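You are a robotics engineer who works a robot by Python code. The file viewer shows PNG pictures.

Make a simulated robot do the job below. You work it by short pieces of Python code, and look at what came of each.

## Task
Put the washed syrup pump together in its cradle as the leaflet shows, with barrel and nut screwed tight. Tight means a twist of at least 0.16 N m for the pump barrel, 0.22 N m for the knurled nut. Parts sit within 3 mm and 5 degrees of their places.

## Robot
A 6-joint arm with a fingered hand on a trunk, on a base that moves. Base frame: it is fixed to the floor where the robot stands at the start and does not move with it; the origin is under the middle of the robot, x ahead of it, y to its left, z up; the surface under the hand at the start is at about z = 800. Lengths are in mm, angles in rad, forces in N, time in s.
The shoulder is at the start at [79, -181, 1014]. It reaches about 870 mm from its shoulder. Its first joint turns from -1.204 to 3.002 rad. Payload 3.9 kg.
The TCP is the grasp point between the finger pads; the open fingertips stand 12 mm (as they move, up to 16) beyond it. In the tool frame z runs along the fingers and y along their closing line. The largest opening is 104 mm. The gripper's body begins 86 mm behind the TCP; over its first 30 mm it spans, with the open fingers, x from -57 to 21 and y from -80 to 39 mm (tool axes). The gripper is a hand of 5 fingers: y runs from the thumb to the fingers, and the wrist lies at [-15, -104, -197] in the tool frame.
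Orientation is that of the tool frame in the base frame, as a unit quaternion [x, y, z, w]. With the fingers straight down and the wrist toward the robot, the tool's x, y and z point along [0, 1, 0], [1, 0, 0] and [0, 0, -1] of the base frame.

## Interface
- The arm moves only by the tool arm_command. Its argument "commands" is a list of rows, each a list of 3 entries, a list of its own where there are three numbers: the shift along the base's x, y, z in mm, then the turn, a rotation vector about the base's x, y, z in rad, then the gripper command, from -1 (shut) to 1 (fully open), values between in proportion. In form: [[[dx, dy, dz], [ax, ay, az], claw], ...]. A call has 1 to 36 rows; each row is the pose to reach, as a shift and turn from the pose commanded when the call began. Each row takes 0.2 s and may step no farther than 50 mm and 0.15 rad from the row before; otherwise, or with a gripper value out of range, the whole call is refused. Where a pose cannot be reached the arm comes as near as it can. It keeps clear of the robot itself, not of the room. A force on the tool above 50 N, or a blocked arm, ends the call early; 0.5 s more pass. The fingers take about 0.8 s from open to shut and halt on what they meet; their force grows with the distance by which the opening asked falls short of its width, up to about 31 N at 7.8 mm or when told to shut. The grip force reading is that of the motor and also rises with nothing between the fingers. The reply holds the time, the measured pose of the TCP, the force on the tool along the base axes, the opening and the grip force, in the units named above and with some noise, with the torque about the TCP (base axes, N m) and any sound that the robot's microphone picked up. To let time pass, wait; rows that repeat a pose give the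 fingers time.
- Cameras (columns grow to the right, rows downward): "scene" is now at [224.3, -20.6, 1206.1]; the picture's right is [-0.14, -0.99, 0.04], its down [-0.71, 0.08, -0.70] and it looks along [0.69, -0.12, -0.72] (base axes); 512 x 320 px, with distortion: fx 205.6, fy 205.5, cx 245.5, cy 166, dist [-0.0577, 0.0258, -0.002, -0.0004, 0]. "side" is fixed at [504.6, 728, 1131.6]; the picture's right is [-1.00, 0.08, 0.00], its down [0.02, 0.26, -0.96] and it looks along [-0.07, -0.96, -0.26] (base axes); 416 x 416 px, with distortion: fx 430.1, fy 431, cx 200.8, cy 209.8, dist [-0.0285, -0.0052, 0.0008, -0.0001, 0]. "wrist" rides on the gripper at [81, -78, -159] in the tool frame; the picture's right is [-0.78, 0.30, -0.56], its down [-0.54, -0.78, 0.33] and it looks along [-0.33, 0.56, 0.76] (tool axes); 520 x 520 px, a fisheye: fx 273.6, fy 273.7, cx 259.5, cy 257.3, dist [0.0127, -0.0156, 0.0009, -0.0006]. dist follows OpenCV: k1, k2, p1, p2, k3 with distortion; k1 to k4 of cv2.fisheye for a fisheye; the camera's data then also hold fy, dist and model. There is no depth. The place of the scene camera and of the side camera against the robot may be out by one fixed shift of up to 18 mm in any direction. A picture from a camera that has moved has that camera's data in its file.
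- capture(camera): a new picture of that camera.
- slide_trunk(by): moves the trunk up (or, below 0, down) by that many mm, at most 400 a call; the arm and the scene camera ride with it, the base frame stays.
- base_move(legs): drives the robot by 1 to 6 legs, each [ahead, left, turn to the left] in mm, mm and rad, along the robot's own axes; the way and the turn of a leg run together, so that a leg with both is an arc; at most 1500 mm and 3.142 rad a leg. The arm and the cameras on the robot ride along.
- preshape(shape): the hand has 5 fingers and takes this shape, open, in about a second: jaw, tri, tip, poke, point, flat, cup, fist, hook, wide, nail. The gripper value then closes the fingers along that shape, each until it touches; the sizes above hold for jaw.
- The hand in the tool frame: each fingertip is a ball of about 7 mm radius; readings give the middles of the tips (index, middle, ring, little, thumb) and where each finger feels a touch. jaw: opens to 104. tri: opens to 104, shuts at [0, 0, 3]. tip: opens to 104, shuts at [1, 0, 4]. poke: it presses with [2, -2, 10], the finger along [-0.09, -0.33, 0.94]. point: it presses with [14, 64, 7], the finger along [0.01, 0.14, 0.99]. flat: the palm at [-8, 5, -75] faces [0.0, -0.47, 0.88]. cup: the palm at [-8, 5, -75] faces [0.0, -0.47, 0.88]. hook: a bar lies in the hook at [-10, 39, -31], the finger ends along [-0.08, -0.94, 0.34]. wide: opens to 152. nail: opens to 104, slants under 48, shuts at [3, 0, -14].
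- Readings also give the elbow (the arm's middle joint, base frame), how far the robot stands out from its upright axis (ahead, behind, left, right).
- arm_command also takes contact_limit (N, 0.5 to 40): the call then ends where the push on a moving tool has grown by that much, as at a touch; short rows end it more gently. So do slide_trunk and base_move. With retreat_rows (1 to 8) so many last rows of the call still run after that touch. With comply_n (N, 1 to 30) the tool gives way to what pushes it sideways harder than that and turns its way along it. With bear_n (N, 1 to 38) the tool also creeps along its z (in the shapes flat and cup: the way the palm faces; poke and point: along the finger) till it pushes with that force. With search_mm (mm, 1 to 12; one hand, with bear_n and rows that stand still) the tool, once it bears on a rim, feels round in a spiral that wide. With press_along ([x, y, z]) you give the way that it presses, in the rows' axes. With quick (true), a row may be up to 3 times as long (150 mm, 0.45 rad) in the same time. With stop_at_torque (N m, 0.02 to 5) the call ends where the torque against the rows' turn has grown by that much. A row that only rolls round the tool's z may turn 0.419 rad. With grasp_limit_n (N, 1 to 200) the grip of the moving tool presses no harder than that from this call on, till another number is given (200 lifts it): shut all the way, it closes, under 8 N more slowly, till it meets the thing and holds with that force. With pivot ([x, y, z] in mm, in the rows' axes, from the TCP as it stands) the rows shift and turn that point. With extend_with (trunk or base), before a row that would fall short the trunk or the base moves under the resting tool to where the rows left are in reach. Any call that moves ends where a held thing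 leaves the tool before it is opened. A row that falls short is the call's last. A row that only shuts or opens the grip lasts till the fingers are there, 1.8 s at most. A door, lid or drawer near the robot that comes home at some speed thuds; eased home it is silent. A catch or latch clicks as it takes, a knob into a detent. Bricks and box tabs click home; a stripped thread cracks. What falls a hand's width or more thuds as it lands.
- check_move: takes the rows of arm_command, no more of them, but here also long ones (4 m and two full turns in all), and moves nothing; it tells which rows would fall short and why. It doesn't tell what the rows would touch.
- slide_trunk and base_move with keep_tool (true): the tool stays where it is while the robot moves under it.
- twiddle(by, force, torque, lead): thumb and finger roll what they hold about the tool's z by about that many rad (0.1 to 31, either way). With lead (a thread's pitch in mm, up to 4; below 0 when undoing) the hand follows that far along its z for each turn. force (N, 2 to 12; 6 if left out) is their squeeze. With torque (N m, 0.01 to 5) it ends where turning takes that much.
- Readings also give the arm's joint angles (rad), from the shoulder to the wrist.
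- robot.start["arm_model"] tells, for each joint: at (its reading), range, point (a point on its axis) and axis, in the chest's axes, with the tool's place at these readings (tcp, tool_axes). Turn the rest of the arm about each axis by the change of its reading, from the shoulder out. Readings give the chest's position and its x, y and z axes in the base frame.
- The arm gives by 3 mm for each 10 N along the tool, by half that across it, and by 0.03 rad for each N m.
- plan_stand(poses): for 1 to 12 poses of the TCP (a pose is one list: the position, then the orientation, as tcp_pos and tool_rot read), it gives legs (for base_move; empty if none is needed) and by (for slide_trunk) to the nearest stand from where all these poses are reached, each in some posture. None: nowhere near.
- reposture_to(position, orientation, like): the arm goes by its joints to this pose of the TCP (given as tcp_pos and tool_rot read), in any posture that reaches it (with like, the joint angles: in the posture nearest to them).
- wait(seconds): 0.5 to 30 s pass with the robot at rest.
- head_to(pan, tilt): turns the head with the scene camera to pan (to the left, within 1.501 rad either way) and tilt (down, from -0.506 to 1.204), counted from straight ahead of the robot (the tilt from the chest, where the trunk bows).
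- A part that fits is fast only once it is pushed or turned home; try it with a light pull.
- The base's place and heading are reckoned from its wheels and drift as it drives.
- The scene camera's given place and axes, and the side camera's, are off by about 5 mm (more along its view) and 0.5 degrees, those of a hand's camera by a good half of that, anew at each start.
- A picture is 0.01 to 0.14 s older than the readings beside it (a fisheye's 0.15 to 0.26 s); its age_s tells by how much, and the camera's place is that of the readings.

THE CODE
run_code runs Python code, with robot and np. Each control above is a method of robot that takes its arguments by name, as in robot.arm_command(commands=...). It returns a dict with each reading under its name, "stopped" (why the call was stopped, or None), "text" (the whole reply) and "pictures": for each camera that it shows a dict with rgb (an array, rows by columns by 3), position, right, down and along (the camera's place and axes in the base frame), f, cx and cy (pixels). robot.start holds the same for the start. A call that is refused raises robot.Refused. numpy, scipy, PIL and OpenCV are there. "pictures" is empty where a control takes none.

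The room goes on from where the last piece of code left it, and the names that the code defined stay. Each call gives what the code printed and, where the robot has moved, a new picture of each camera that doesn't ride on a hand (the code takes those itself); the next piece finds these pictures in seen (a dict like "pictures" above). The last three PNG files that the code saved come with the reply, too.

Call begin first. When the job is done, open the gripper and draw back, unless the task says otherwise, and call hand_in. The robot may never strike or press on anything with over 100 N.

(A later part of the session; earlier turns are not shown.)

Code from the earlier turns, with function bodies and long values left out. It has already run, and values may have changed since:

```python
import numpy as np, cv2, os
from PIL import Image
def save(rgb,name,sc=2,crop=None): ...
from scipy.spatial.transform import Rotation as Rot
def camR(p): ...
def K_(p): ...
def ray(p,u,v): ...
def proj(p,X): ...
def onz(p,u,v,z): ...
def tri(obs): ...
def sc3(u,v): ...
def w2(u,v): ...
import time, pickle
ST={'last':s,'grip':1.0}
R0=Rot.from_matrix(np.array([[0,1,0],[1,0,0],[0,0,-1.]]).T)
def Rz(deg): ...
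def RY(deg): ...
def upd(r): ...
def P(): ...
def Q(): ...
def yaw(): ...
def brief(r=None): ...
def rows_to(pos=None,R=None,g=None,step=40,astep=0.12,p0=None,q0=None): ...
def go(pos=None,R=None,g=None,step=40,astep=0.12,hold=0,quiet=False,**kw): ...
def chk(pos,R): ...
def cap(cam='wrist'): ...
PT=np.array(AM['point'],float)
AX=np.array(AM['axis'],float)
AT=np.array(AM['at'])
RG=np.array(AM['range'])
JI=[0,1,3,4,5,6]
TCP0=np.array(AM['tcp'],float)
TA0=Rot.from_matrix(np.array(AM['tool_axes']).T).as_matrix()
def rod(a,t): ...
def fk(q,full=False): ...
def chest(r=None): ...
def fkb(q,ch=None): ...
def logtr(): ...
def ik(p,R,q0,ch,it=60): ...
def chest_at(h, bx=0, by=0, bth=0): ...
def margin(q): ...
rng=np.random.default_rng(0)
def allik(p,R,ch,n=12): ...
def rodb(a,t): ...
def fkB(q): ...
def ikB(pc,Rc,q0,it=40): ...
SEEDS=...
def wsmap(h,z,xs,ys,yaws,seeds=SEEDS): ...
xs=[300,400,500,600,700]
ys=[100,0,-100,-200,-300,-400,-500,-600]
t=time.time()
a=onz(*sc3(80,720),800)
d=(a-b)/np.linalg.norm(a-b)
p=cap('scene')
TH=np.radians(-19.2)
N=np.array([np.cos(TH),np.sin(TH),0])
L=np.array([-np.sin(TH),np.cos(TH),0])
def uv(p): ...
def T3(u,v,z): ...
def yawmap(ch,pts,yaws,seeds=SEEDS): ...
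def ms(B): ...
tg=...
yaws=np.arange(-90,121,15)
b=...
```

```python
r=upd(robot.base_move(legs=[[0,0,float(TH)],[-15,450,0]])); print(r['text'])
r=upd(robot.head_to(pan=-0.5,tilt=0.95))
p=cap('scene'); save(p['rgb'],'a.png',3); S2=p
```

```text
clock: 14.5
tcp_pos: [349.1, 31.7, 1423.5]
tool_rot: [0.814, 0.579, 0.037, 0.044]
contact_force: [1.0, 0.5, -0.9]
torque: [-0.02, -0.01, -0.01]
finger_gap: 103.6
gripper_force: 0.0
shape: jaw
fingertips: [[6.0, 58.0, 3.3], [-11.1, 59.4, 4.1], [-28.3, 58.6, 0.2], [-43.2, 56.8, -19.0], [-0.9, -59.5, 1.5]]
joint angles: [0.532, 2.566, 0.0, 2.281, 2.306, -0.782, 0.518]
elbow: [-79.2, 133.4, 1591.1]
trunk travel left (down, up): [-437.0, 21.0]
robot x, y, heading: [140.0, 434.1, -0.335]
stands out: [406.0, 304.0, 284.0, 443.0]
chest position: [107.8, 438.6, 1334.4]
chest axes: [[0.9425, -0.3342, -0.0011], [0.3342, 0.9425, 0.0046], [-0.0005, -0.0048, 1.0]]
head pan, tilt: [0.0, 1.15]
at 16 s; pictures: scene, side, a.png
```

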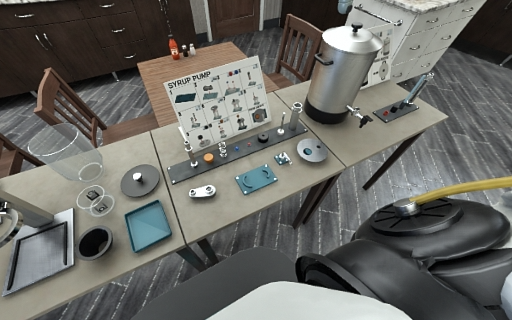

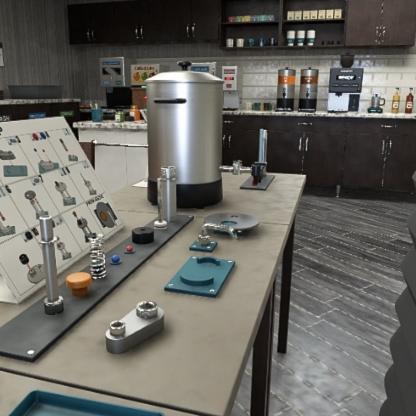

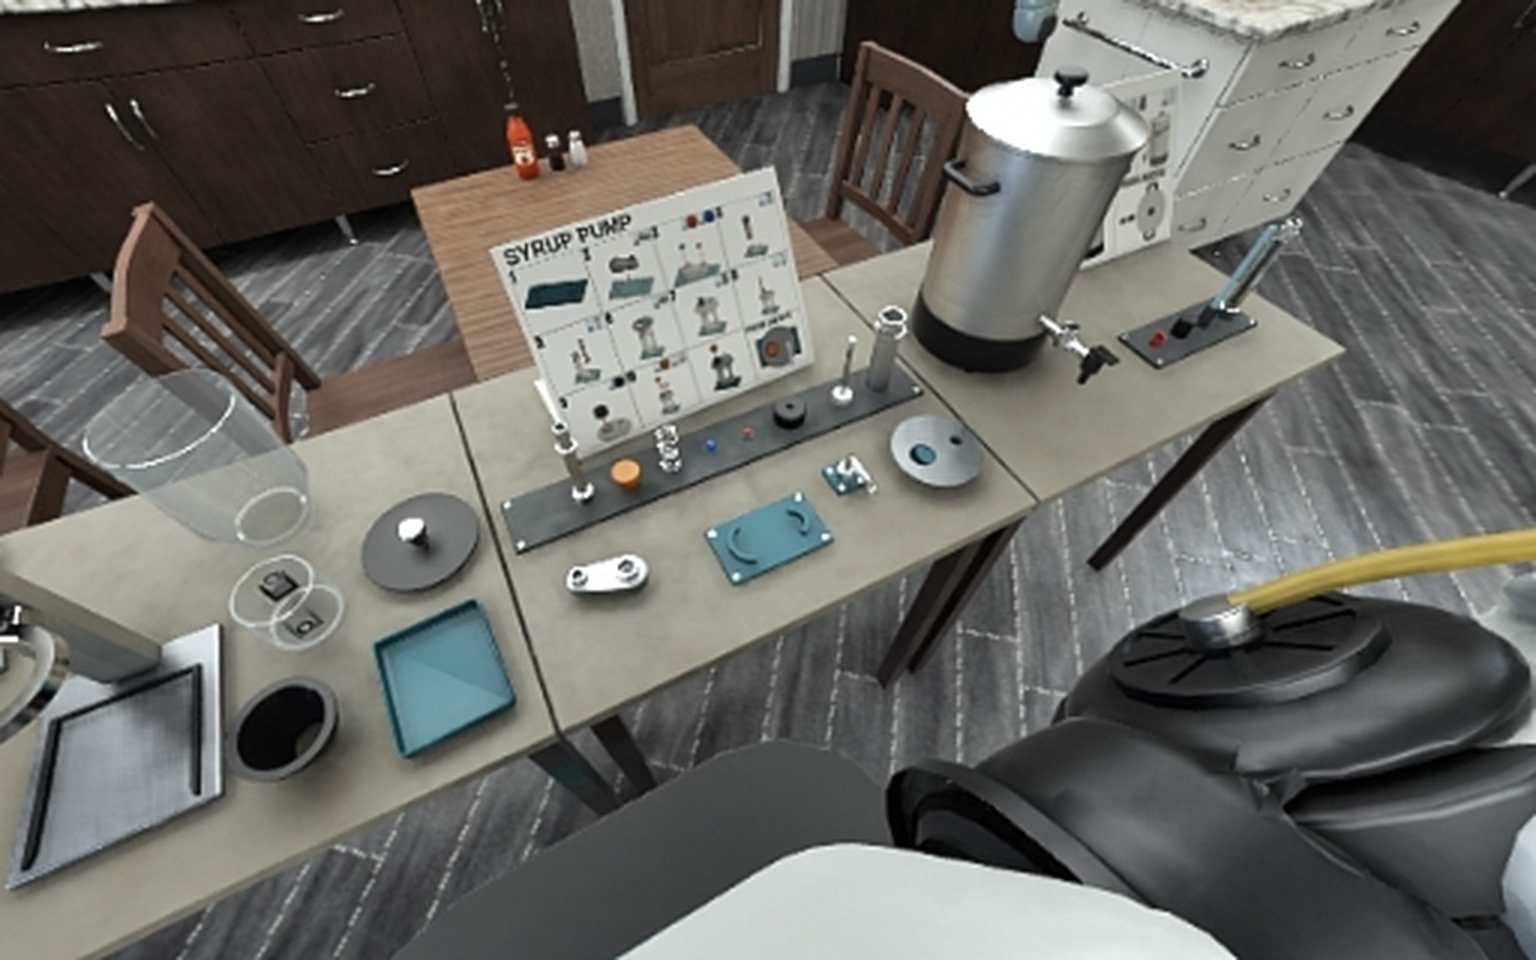

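```python
THD=np.degrees(TH)
def RT(psi): return RY(psi+THD)
def sim(way,q=None,ch=None,verbose=True):
    # way: list of (pos,Rot); follows continuity
    ch=ch or chest(); q=np.array(ST['last']['joint angles'] if q is None else q,float); p0,q0=P(),Q(); good=True
    for pos,R in way:
        pos=np.array(pos,float); w=(R*q0.inv()).as_rotvec(); n=int(max(1,np.linalg.norm(pos-p0)//25+1,np.linalg.norm(w)//0.1+1)); mm=9
        for i in range(1,n+1):
            q,ok=ik(p0+(pos-p0)*i/n,(Rot.from_rotvec(w*i/n)*q0).as_matrix(),q,ch,30); mm=min(mm,margin(q)); good&=ok
        if verbose: print('ok' if good else 'FAIL','q',q[JI],'min margin %.2f'%mm)
        p0,q0=pos,R
    return good
def chkway(way):
    p0,q0=P(),Q(); rows=[[ (np.array(p,float)-p0).tolist(),(R*q0.inv()).as_rotvec().tolist(),ST['grip']] for p,R in way]
    t=robot.check_move(commands=rows)['text']; print(t.split('\n')[0]); return t
print(uv(P()))
way=[(T3(480,140,1350),RT(0)),(T3(520,140,1120),RT(0))]
sim(way); chkway(way)
```

```text
[317.995 146.846]
FAIL q [-0.184  2.566  1.84   2.728 -0.487  0.149] min margin 0.00
FAIL q [-0.688  2.456  1.934  0.701 -0.227  1.777] min margin 0.00
would fall short: row 1, 2 (row 1: joint 2 at its end (1 is at the shoulder); short by 156.0 mm and 0.105 rad; another posture of the arm reaches the last pose; with extend_with the robot looks for a place from which the rows are in reach)
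at 16 s; pictures: scene, side
```

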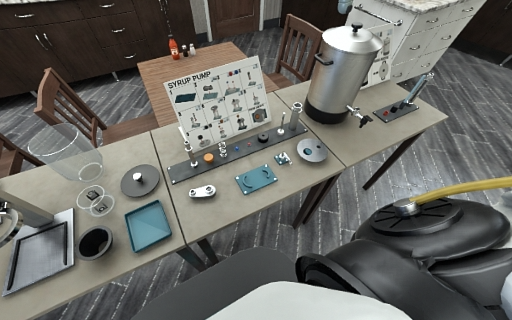

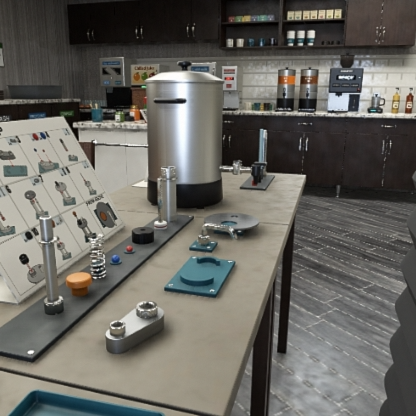

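```python
def allik2(p,R,ch=None,n=80):
    c,C=ch or chest()
    q0=RG[:,0]+rng.random((n,7))*(RG[:,1]-RG[:,0])
    q,ok=ikB(np.tile(C.T@(np.array(p,float)-c),(n,1)),np.tile(C.T@R.as_matrix(),(n,1,1)),q0,50)
    out=[]
    for qq in q[ok]:
        if not any(np.abs(qq-o).max()<0.08 for o in out): out.append(qq)
    return out
for nm,p,ps in [('now',P(),0),('view',T3(520,140,1120),0),('view2',T3(480,140,1250),0),('crad',T3(416,160,830),0),('crad',T3(416,160,830),-80),('crad',T3(416,160,830),80),('crad',T3(416,160,1050),0),('crad',T3(416,160,1050),60),('hous',T3(452,374,815),60),('tube',T3(585,358,920),30),('barrel',T3(578,-130,950),-30),('lid',T3(413,-121,830),0)]:
    print(nm,ps,[np.round(q[JI],2).tolist() for q in allik2(p,RT(ps))])
```

```text
now 0 [[0.4, 2.3, 1.87, -0.92, 1.13, -2.9]]
view 0 [[0.61, 0.32, 1.87, 0.33, -1.82, 0.09], [-0.69, 2.46, 1.93, 0.7, -0.23, 1.78], [-0.71, 2.49, 1.63, -0.83, 0.17, -2.96]]
view2 0 [[-0.27, 2.56, 2.1, 1.68, -0.34, 0.97], [-0.32, 2.42, 1.72, -0.89, 0.5, -2.94]]
crad 0 [[-0.06, 0.22, 1.78, 0.19, -1.07, 0.04]]
crad -80 [[0.15, 0.18, 1.66, 2.69, 1.67, -1.85], [0.17, -0.1, 1.41, -0.73, -1.48, 1.43]]
crad 80 [[0.29, 0.41, 1.39, 1.04, -1.61, -1.42], [0.33, 0.52, 0.97, -2.0, 1.49, 1.36]]
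crad 0 [[0.17, 0.42, 2.25, 0.38, -1.73, 0.26], [0.18, 0.94, 2.02, -2.31, 1.39, -2.79], [-0.72, 2.1, 2.24, 0.32, -0.59, 1.83]]
crad 60 [[0.29, 0.77, 2.01, 1.32, -1.62, -0.57], [-0.8, 2.55, 1.7, -2.67, -0.56, -1.92], [-0.8, 2.15, 1.8, -0.01, 0.45, 1.33], [0.34, 0.82, 1.58, -1.77, 1.56, 2.19]]
hous 60 [[0.24, -0.15, 1.48, 0.41, -1.4, -1.05], [0.26, 0.1, 1.25, -2.45, 1.24, 1.93]]
tube 30 [[0.58, 0.07, 1.16, -2.73, 1.19, 2.54], [0.57, -0.18, 1.28, 0.13, -1.28, -0.48]]
barrel -30 [[0.99, 0.7, 0.26, -2.62, 0.75, 2.89], [0.93, 0.53, 0.52, 0.25, -0.87, 0.09]]
lid 0 [[0.15, 0.8, 1.12, 1.08, -0.81, -0.46], [0.22, 0.84, 0.66, -1.64, 0.75, 2.09]]
at 16 s; pictures: none, as the robot has not moved
```

```python
r=upd(robot.reposture_to(position=T3(520,140,1130).tolist(),orientation=RT(0).as_quat().tolist(),like=[0.61,0.32,0,1.87,0.33,-1.82,0.09])); print(r['text'])
p=cap(); save(p['rgb'],'a.png',2); W1=p
```

```text
clock: 19.8
tcp_pos: [538.1, -39.4, 1128.8]
tool_rot: [0.816, 0.578, -0.001, -0.002]
contact_force: [-0.1, -0.2, 0.7]
torque: [-0.02, 0.01, 0.03]
finger_gap: 103.6
gripper_force: 0.1
shape: jaw
fingertips: [[6.0, 58.0, 3.3], [-11.1, 59.4, 4.1], [-28.3, 58.6, 0.2], [-43.2, 56.8, -19.0], [-0.9, -59.5, 1.5]]
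joint angles: [-0.641, 2.464, 0.0, 1.97, 0.805, -0.248, 1.691]
elbow: [186.6, 5.6, 1520.8]
trunk travel left (down, up): [-437.0, 21.0]
robot x, y, heading: [140.0, 434.1, -0.335]
stands out: [610.0, 304.0, 284.0, 468.0]
chest position: [110.8, 440.1, 1334.3]
chest axes: [[0.9425, -0.3342, -0.0026], [0.3342, 0.9425, 0.0032], [0.0014, -0.0039, 1.0]]
head pan, tilt: [-0.499, 0.948]
at 20 s; pictures: scene, side, a.png
```

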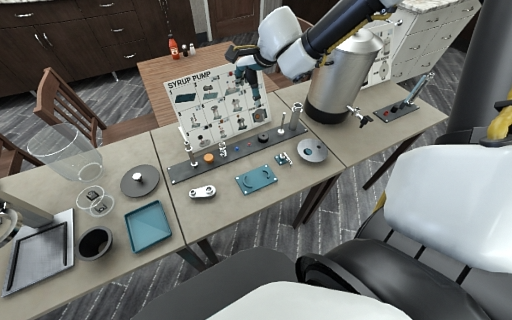

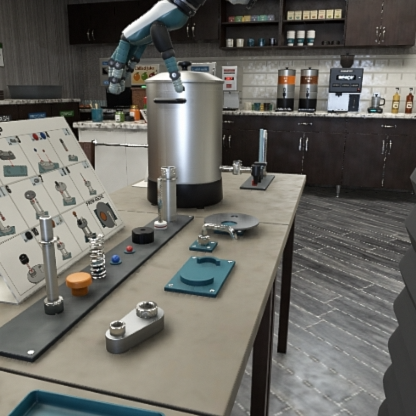

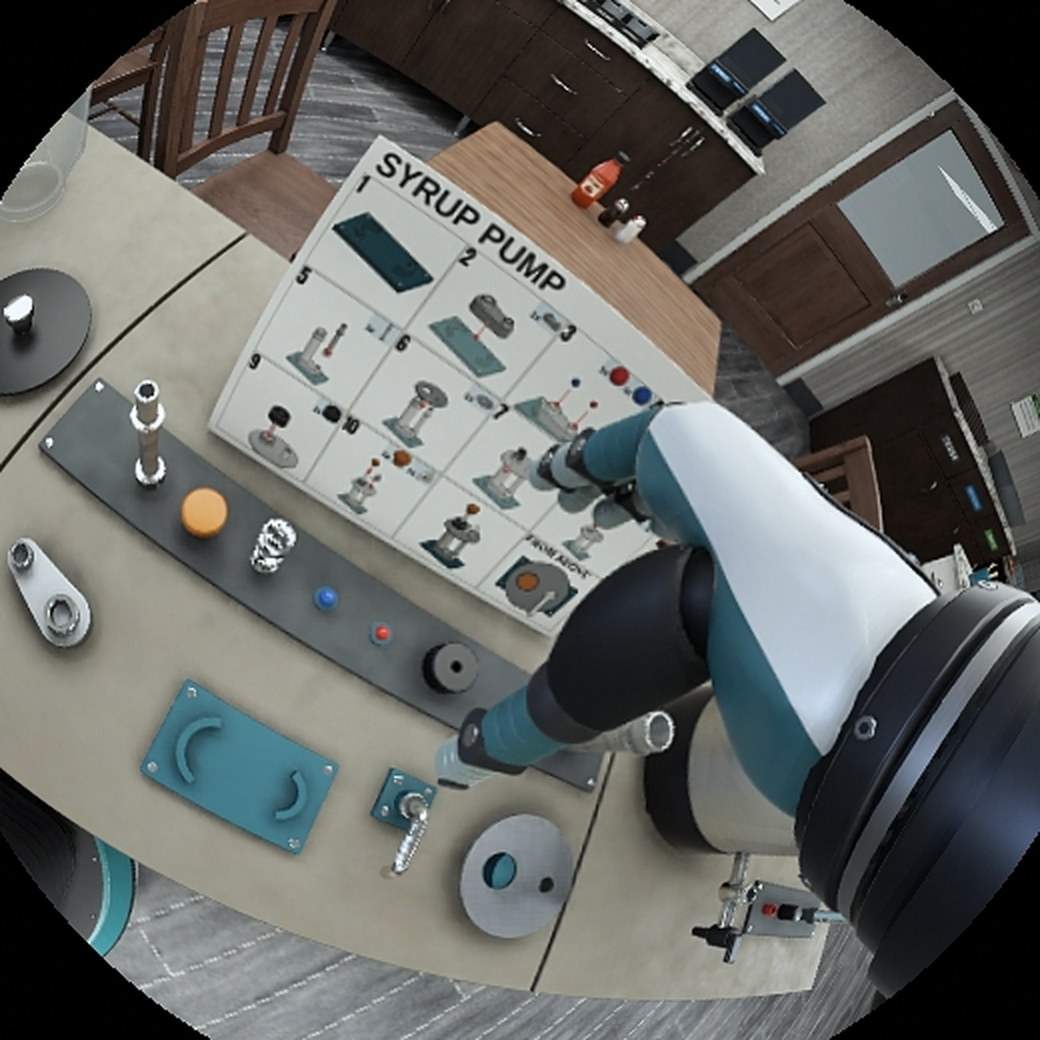

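```python
def jpath(qa,qb,n=10):
    c,C=chest()
    for t in np.linspace(0,1,n+1):
        q=qa+(qb-qa)*t; p,R,ax,pt=fk(q,True); p=c+C@p; R=C@R; e=c+C@pt[2]; w=c+C@pt[5]
        print('%.1f'%t,'tcp',np.round(np.r_[uv(p),p[2]]),'z',np.round(np.r_[uv(R[:,2]),R[2,2]],2),'elb',np.round(np.r_[uv(e),e[2]]),'wr',np.round(np.r_[uv(w),w[2]]))
qa=np.array(ST['last']['joint angles'])
for p,ps in [(T3(420,60,1080),0),(T3(420,80,1100),30)]:
    sol=allik2(p,RT(ps)); print([np.round(q[JI],2).tolist() for q in sol])
    qb=[q for q in sol if q[1]<1.2 and q[5]<0][0]
    jpath(qa,qb)
```

```text
[[-0.12, 1.32, 2.17, 0.92, -1.08, 0.66], [0.02, 1.38, 1.8, -1.91, 1.01, -2.89], [-0.25, 1.51, 2.17, 0.93, -0.9, 0.79], [-0.37, 1.86, 1.78, -1.64, 0.53, -2.74]]
Traceback (most recent call last):
  File "code13", line 10, in <module>
    qb=[q for q in sol if q[1]<1.2 and q[5]<0][0]
       ~~~~~~~~~~~~~~~~~~~~~~~~~~~~~~~~~~~~~~~^^^
IndexError: list index out of range
at 20 s; pictures: none, as the robot has not moved
```

```python
for p,ps in [(T3(440,110,1080),0),(T3(450,90,1100),0)]:
    sol=allik2(p,RT(ps)); print([np.round(q[JI],2).tolist() for q in sol])
    qb=[q for q in sol if q[1]<1.2 and q[5]<0][0]
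    jpath(qa,qb)
```

```text
[[0.23, 0.7, 2.17, 0.64, -1.62, 0.37], [-0.58, 2.26, 1.82, -1.67, 0.26, -2.32], [-0.56, 1.99, 2.17, 0.67, -0.55, 1.42], [0.26, 1.05, 1.86, -2.17, 1.33, -2.89]]
0.0 tcp [ 518.  143. 1132.] z [-0. -0. -1.] elb [ 174.   66. 1524.] wr [ 447.  128. 1286.]
0.1 tcp [ 514.   91. 1150.] z [ 0.07 -0.05 -1.  ] elb [ 136.   24. 1504.] wr [ 431.   89. 1298.]
0.2 tcp [ 503.   48. 1159.] z [ 0.12 -0.1  -0.99] elb [  99.  -10. 1474.] wr [ 412.   57. 1302.]
0.3 tcp [ 488.   15. 1159.] z [ 0.14 -0.13 -0.98] elb [  67.  -35. 1434.] wr [ 394.   33. 1299.]
0.4 tcp [ 472.   -6. 1151.] z [ 0.14 -0.15 -0.98] elb [  42.  -51. 1386.] wr [ 378.   17. 1290.]
0.5 tcp [ 458.  -15. 1137.] z [ 0.13 -0.15 -0.98] elb [  25.  -57. 1333.] wr [ 366.   10. 1278.]
0.6 tcp [ 447.  -12. 1121.] z [ 0.11 -0.14 -0.98] elb [  18.  -52. 1278.] wr [ 358.   12. 1264.]
0.7 tcp [ 440.    4. 1105.] z [ 0.08 -0.11 -0.99] elb [  21.  -38. 1224.] wr [ 355.   23. 1250.]
0.8 tcp [ 437.   30. 1091.] z [ 0.05 -0.08 -1.  ] elb [  34.  -14. 1173.] wr [ 357.   40. 1240.]
0.9 tcp [ 438.   66. 1082.] z [ 0.02 -0.04 -1.  ] elb [  54.   19. 1130.] wr [ 362.   65. 1234.]
1.0 tcp [ 440.  110. 1080.] z [-0.  0. -1.] elb [  82.   60. 1095.] wr [ 369.   95. 1233.]
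[[-0.49, 1.98, 2.14, 0.85, -0.54, 1.24], [0.32, 1.07, 1.79, -2.12, 1.35, -2.95], [0.28, 0.78, 2.12, 0.72, -1.61, 0.37], [-0.52, 2.16, 1.76, -1.44, 0.33, -2.66]]
0.0 tcp [ 518.  143. 1132.] z [-0. -0. -1.] elb [ 174.   66. 1524.] wr [ 447.  128. 1286.]
0.1 tcp [ 517.   91. 1155.] z [ 0.08 -0.05 -1.  ] elb [ 136.   26. 1507.] wr [ 433.   89. 1302.]
0.2 tcp [ 507.   46. 1168.] z [ 0.13 -0.1  -0.99] elb [  99.   -7. 1479.] wr [ 415.   55. 1310.]
0.3 tcp [ 494.   11. 1172.] z [ 0.15 -0.14 -0.98] elb [  68.  -32. 1441.] wr [ 398.   30. 1311.]
0.4 tcp [ 478.  -14. 1167.] z [ 0.15 -0.16 -0.98] elb [  43.  -49. 1397.] wr [ 383.   12. 1305.]
0.5 tcp [ 464.  -25. 1156.] z [ 0.14 -0.16 -0.98] elb [  27.  -56. 1346.] wr [ 371.    2. 1295.]
0.6 tcp [ 453.  -24. 1141.] z [ 0.11 -0.14 -0.98] elb [  21.  -55. 1294.] wr [ 364.    1. 1283.]
0.7 tcp [ 447.  -11. 1125.] z [ 0.08 -0.11 -0.99] elb [  25.  -43. 1242.] wr [ 361.    9. 1270.]
0.8 tcp [ 444.   13. 1111.] z [ 0.05 -0.08 -1.  ] elb [  39.  -23. 1193.] wr [ 364.   24. 1260.]
0.9 tcp [ 446.   48. 1102.] z [ 0.02 -0.04 -1.  ] elb [  61.    5. 1151.] wr [ 370.   47. 1254.]
1.0 tcp [ 450.   90. 1100.] z [-0.  0. -1.] elb [  90.   41. 1117.] wr [ 379.   75. 1253.]
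at 20 s; pictures: none, as the robot has not moved
```

```python
qb=[q for q in allik2(T3(440,110,1080),RT(0)) if q[1]<1.2 and q[5]<0][0]
def jgo(q):
    p,R=fkb(q)
    r=upd(robot.reposture_to(position=p.tolist(),orientation=Rot.from_matrix(R).as_quat().tolist(),like=[float(x) for x in q])); brief(); print(q,r['joint angles']); return r
for t in [0.3,0.75,1.0]:
    jgo(qa+(qb-qa)*t)
```

```text
t 21.6 p [464.8, -145.6, 1158.6] yaw -28.7 z [ 0.092 -0.165 -0.982] F [0.8, 0.6, -0.4] T [0.06, 0.01, 0.02] gap 103.6 gf 0.0 stop None
[-0.38   1.935  0.     2.029  0.754 -0.661  1.294] [-0.363, 1.93, 0.0, 2.044, 0.764, -0.677, 1.285]
t 24.0 p [415.4, -127.9, 1096.9] yaw -30.9 z [ 0.029 -0.108 -0.994] F [0.0, 0.2, 0.0] T [0.0, 0.0, 0.03] gap 103.6 gf 0.0 stop None
[ 0.011  1.142  0.     2.118  0.678 -1.281  0.698] [-0.019, 1.183, 0.0, 2.135, 0.686, -1.257, 0.738]
t 25.6 p [450.4, -40.8, 1082.0] yaw -19.4 z [ 0.003  0.002 -1.   ] F [0.3, 0.2, 0.7] T [0.0, 0.0, -0.03] gap 103.6 gf 0.0 stop None
[ 0.228  0.701  0.     2.168  0.635 -1.625  0.367] [0.222, 0.71, 0.0, 2.185, 0.637, -1.628, 0.384]
at 26 s; pictures: scene, side
```

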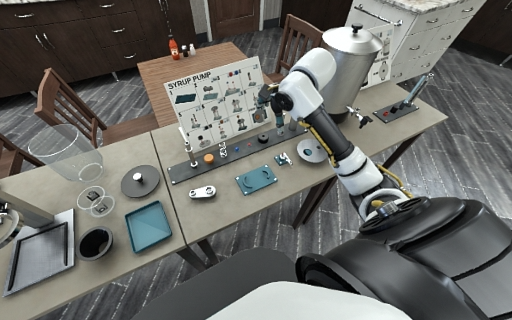

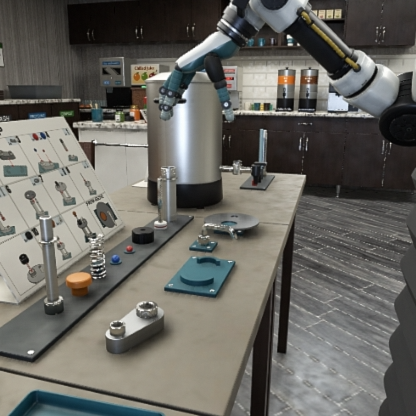

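```python
def rectify(p,O,ex,ey,w,h,res):
    xs=(np.arange(int(w*res))+.5)/res; ys=(np.arange(int(h*res))+.5)/res
    X=O+xs[None,:,None]*ex+ys[:,None,None]*ey
    m=proj(p,X.reshape(-1,3)).reshape(len(ys),len(xs),2).astype(np.float32)
    return cv2.remap(np.asarray(p['rgb']),m[...,0],m[...,1],cv2.INTER_LANCZOS4)
way=[(T3(600,170,1040),RT(0)),(T3(620,170,975),RT(0))]
if sim(way):
    for w_ in way: go(*w_)
robot.wait(seconds=0.5)
WA=cap(); save(WA['rgb'],'a.png',2)
eyl=T3(668,0,803)-T3(811,0,1078); Hl=np.linalg.norm(eyl); eyl/=Hl
Ol=T3(811,360,1078)
im=rectify(WA,Ol-eyl*10,-L,eyl,450,330,3); Image.fromarray(im).save('b.png')
```

```text
ok q [ 0.683  0.134  1.448  0.138 -1.486 -0.022] min margin 0.31
ok q [ 0.675  0.116  1.239  0.126 -1.27  -0.046] min margin 0.52
t 27.3 p [621.0, -37.6, 1040.1] yaw -18.8 z [-0.003 -0.002 -1.   ] F [0.1, 0.1, -0.5] T [0.0, 0.0, 0.02] gap 103.6 gf 0.1 stop None
t 28.2 p [642.7, -42.6, 974.8] yaw -19.2 z [-0.003 -0.002 -1.   ] F [0.3, -0.4, 0.9] T [-0.03, -0.02, 0.0] gap 103.6 gf 0.0 stop None
at 29 s; pictures: scene, side, a.png, b.png
```

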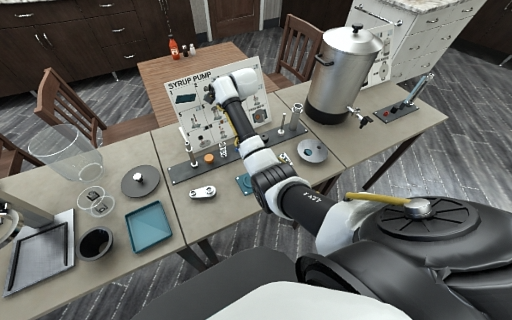

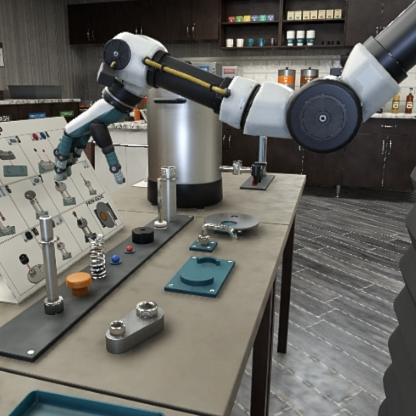

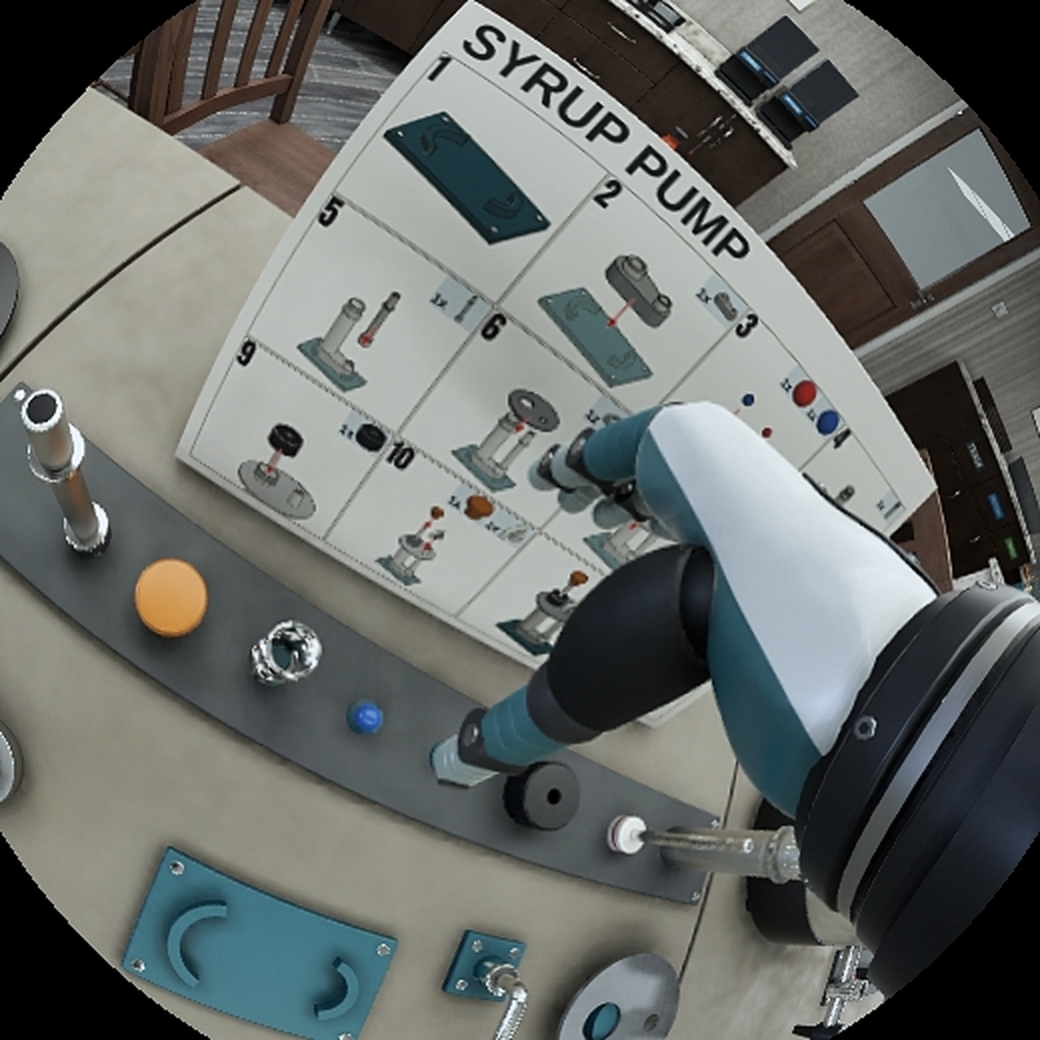

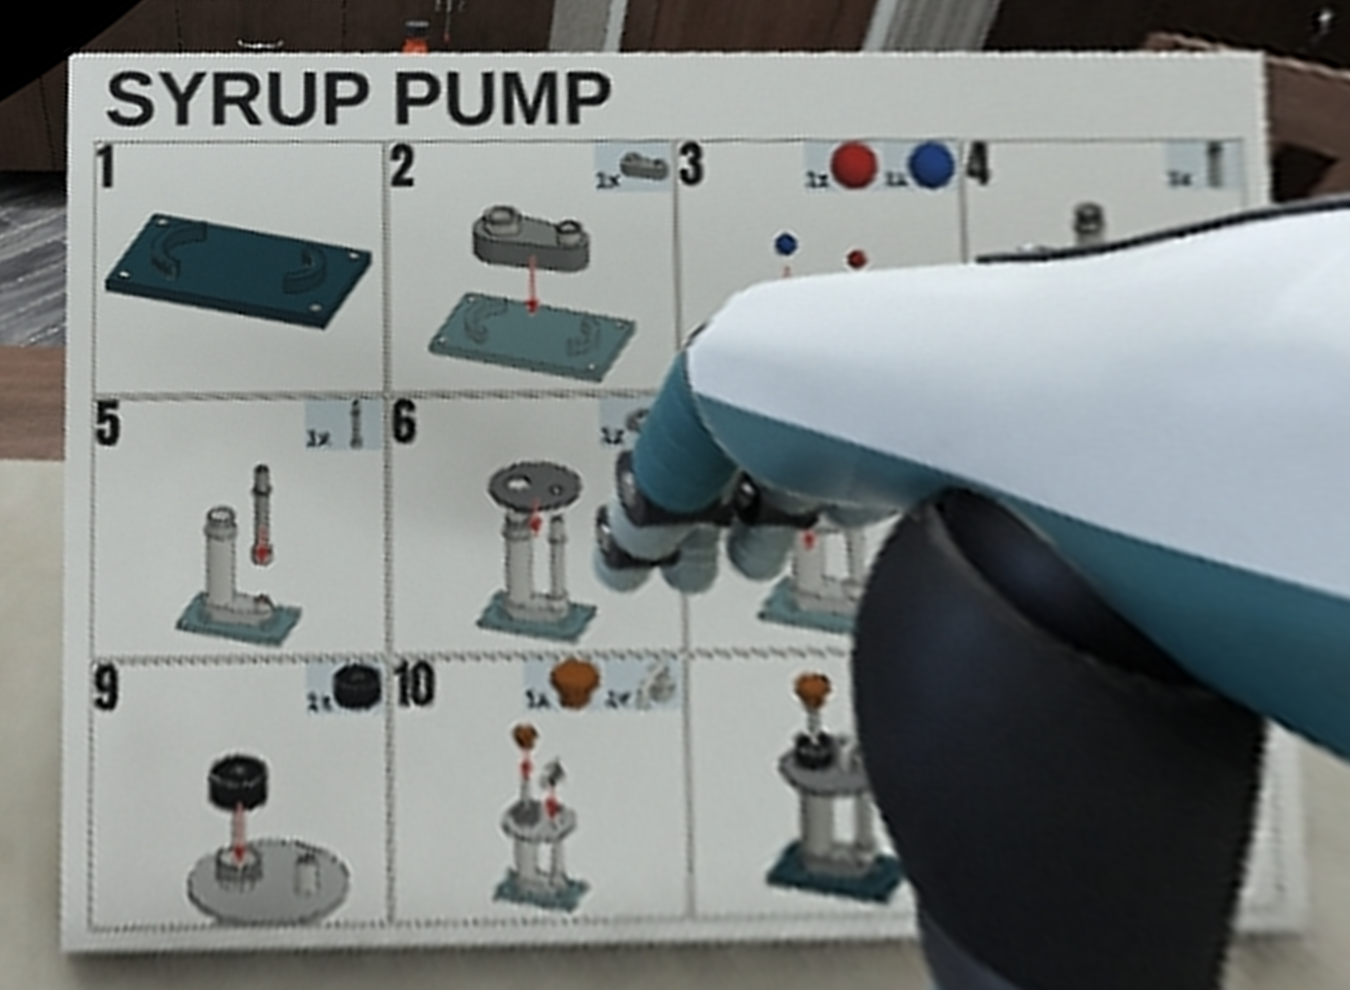

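```python
way=[(T3(620,170,1005),RT(0)),(T3(610,-30,1005),RT(0))]
if sim(way):
    for w_ in way: go(*w_)
robot.wait(seconds=0.5)
WB=cap(); save(WB['rgb'],'a.png',2)
im=rectify(WB,Ol-eyl*10-L*200,-L,eyl,250,330,4); Image.fromarray(im).save('b.png')
```

```text
ok q [ 0.693  0.126  1.31   0.134 -1.357 -0.039] min margin 0.52
ok q [ 0.869  0.493  0.887  0.526 -1.19  -0.335] min margin 0.58
t 29.3 p [641.0, -44.3, 1004.9] yaw -19.4 z [ 0.005  0.006 -1.   ] F [0.1, 0.0, -0.5] T [-0.01, 0.01, 0.0] gap 103.6 gf 0.0 stop None
t 30.8 p [566.9, -227.8, 1004.4] yaw -19.2 z [ 0.002  0.001 -1.   ] F [-0.7, -0.8, -0.4] T [0.0, 0.02, 0.01] gap 103.6 gf 0.1 stop None
at 31 s; pictures: scene, side, a.png, b.png
```

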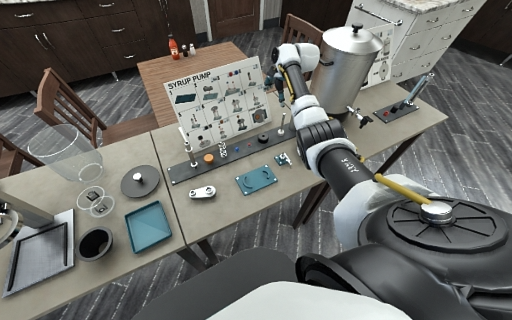

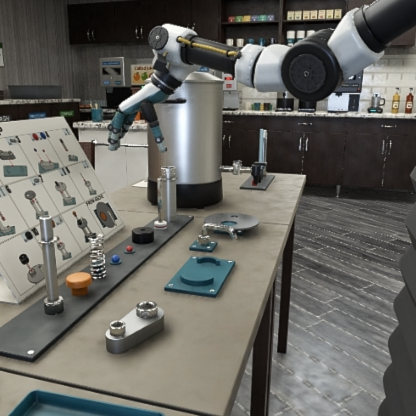

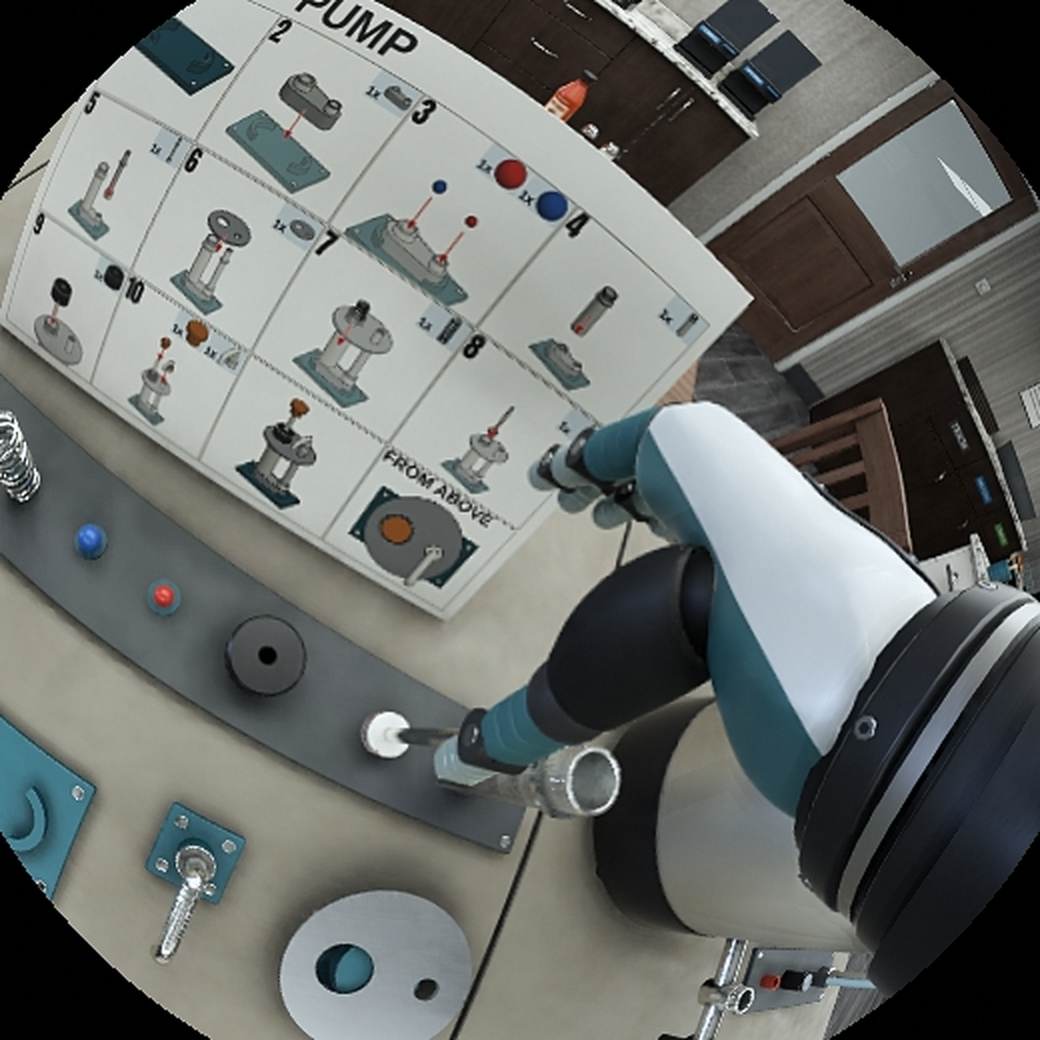

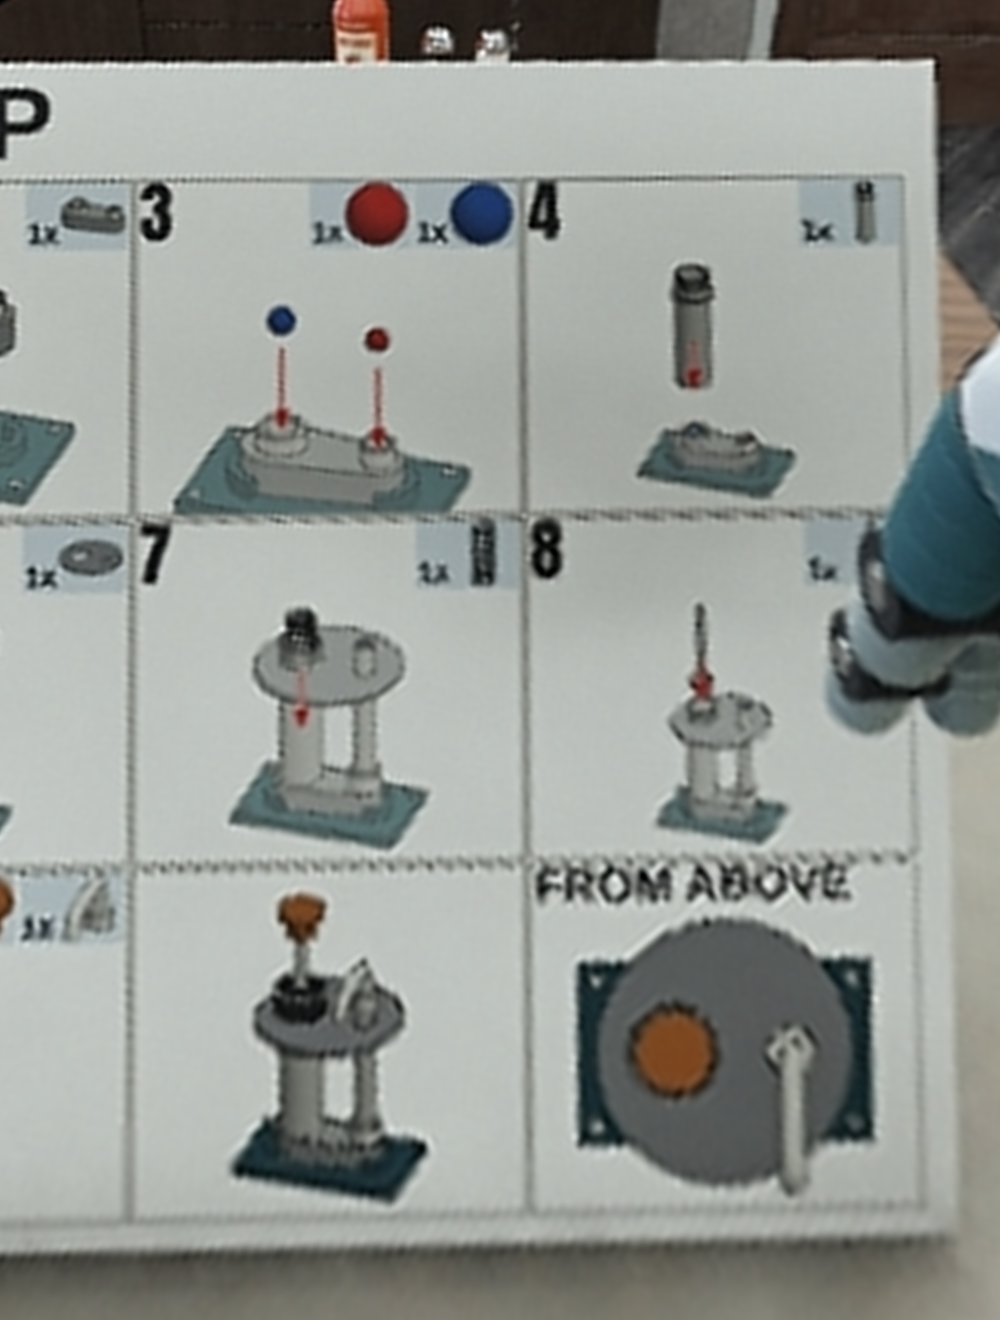

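```python
for i in range(5):
    r=robot.capture(camera='wrist'); p=r['pictures']['wrist']
    print(list(r.keys()) if i==0 else '',p['position'],np.round(p['along'],4).tolist(),np.round(p['right'],4).tolist())
for i in range(4):
    r=upd(robot.wait(seconds=0.5)); print(r['tcp_pos'],r['tool_rot'],r['joint angles'],r['contact_force'],r['torque'])
    p=robot.capture(camera='wrist')['pictures']['wrist']; print('   ',p['position'],np.round(p['along'],4).tolist())
print(r['text'])
```

```text
['stopped', 'text', 'taken', 'pictures'] [ 518.8 -126.6 1163.3] [0.4168, -0.5009, -0.7585] [0.0229, -0.8284, 0.5596]
 [ 518.8 -126.6 1163.3] [0.4168, -0.5009, -0.7585] [0.0229, -0.8284, 0.5596]
 [ 518.8 -126.6 1163.3] [0.4168, -0.5009, -0.7585] [0.0229, -0.8284, 0.5596]
 [ 518.8 -126.6 1163.3] [0.4168, -0.5009, -0.7585] [0.0229, -0.8284, 0.5596]
 [ 518.8 -126.6 1163.3] [0.4168, -0.5009, -0.7585] [0.0229, -0.8284, 0.5596]
[567.0, -227.6, 1004.3] [0.815, 0.579, 0.0, 0.001] [0.85, 0.49, 0.0, 0.932, 0.517, -1.204, -0.312] [-0.1, 0.6, 0.1] [-0.02, 0.01, -0.03]
    [ 518.9 -126.2 1163.4] [0.4168, -0.5011, -0.7584]
[567.0, -227.6, 1004.3] [0.815, 0.579, 0.0, 0.001] [0.85, 0.49, 0.0, 0.932, 0.517, -1.204, -0.312] [0.8, 0.1, -0.1] [0.0, -0.02, 0.02]
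    [ 519.  -126.2 1163.4] [0.4167, -0.501, -0.7585]
[567.0, -227.6, 1004.3] [0.815, 0.579, 0.0, 0.001] [0.85, 0.49, 0.0, 0.932, 0.517, -1.204, -0.312] [0.8, -0.5, 0.6] [-0.04, -0.02, 0.03]
    [ 519.  -126.2 1163.4] [0.4167, -0.5011, -0.7585]
[567.0, -227.6, 1004.3] [0.815, 0.579, 0.0, 0.001] [0.85, 0.49, 0.0, 0.932, 0.517, -1.204, -0.312] [-0.5, -0.3, 0.0] [-0.01, -0.03, 0.03]
    [ 518.9 -126.2 1163.4] [0.4167, -0.5011, -0.7584]
clock: 33.4
tcp_pos: [567.0, -227.6, 1004.3]
tool_rot: [0.815, 0.579, 0.0, 0.001]
contact_force: [-0.5, -0.3, 0.0]
mean force: [-0.18, -0.47, -0.38]
torque: [-0.01, -0.03, 0.03]
finger_gap: 103.6
gripper_force: 0.0
shape: jaw
fingertips: [[6.0, 58.0, 3.3], [-11.1, 59.4, 4.1], [-28.3, 58.6, 0.2], [-43.2, 56.8, -19.0], [-0.9, -59.5, 1.5]]
joint angles: [0.85, 0.49, 0.0, 0.932, 0.517, -1.204, -0.312]
elbow: [261.0, 33.5, 1163.7]
trunk travel left (down, up): [-437.0, 21.0]
robot x, y, heading: [140.0, 434.1, -0.335]
stands out: [701.0, 304.0, 284.0, 544.0]
chest position: [111.0, 439.2, 1336.6]
chest axes: [[0.9425, -0.3342, -0.0029], [0.3342, 0.9425, 0.0035], [0.0016, -0.0043, 1.0]]
head pan, tilt: [-0.499, 0.948]
at 33 s; pictures: scene, side
```

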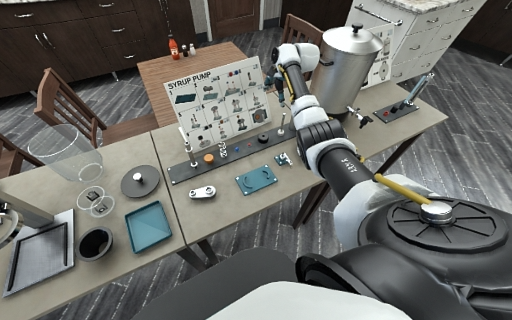

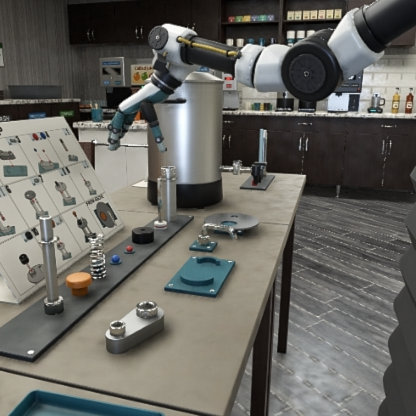

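```python
VIEWS=[]
def snap(tag='',w=0.5):
    r=upd(robot.wait(seconds=w)); p=dict(robot.capture(camera='wrist')['pictures']['wrist'])
    p['tcp']=P(); p['Q']=Q(); p['tag']=tag; p['q']=r['joint angles']; p['tips']=r['fingertips']; VIEWS.append(p); return p
def run(way,quiet=True,**kw):
    if not sim(way,verbose=False):
        sim(way); raise Exception('sim fail')
    for pos,R in way:
        r=go(pos,R,quiet=True,**kw)
        e=np.linalg.norm(P()-pos); a=np.degrees((Q()*R.inv()).magnitude())
        if r['stopped'] or e>5 or a>2:
            brief(r); print(r['text']); raise Exception('move short %.1f mm %.1f deg'%(e,a))
    if not quiet: brief()
    return r
snap('B')
for u,v,z,ps in [(500,20,1010,-10),(450,20,980,20),(430,60,900,0),(430,100,900,-35),(430,130,900,-70),(450,150,960,-30),(450,170,960,10),(450,170,900,40),(450,200,900,75),(480,180,1000,60),(520,170,1000,20)]:
    run([(T3(u,v,z),RT(ps))]); snap(f'{u},{v},{z},{ps}')
brief()
def sheet(ims,name,cols=3,sc=1):
    h,w=ims[0].shape[:2]; rows=(len(ims)+cols-1)//cols; S=np.zeros((rows*h,cols*w,3),np.uint8)
    for i,im in enumerate(ims): S[i//cols*h:(i//cols+1)*h,i%cols*w:(i%cols+1)*w]=im
    save(S,name,sc)
sheet([p['rgb'] for p in VIEWS],'a.png',4,0.9)
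```

```text
t 57.1 p [547.0, -11.1, 1000.3] yaw 1.0 z [-0.001  0.001 -1.   ] F [0.8, -1.0, -0.2] T [-0.01, -0.03, 0.02] gap 103.6 gf 0.1 stop None
at 57 s; pictures: scene, side, a.png
```

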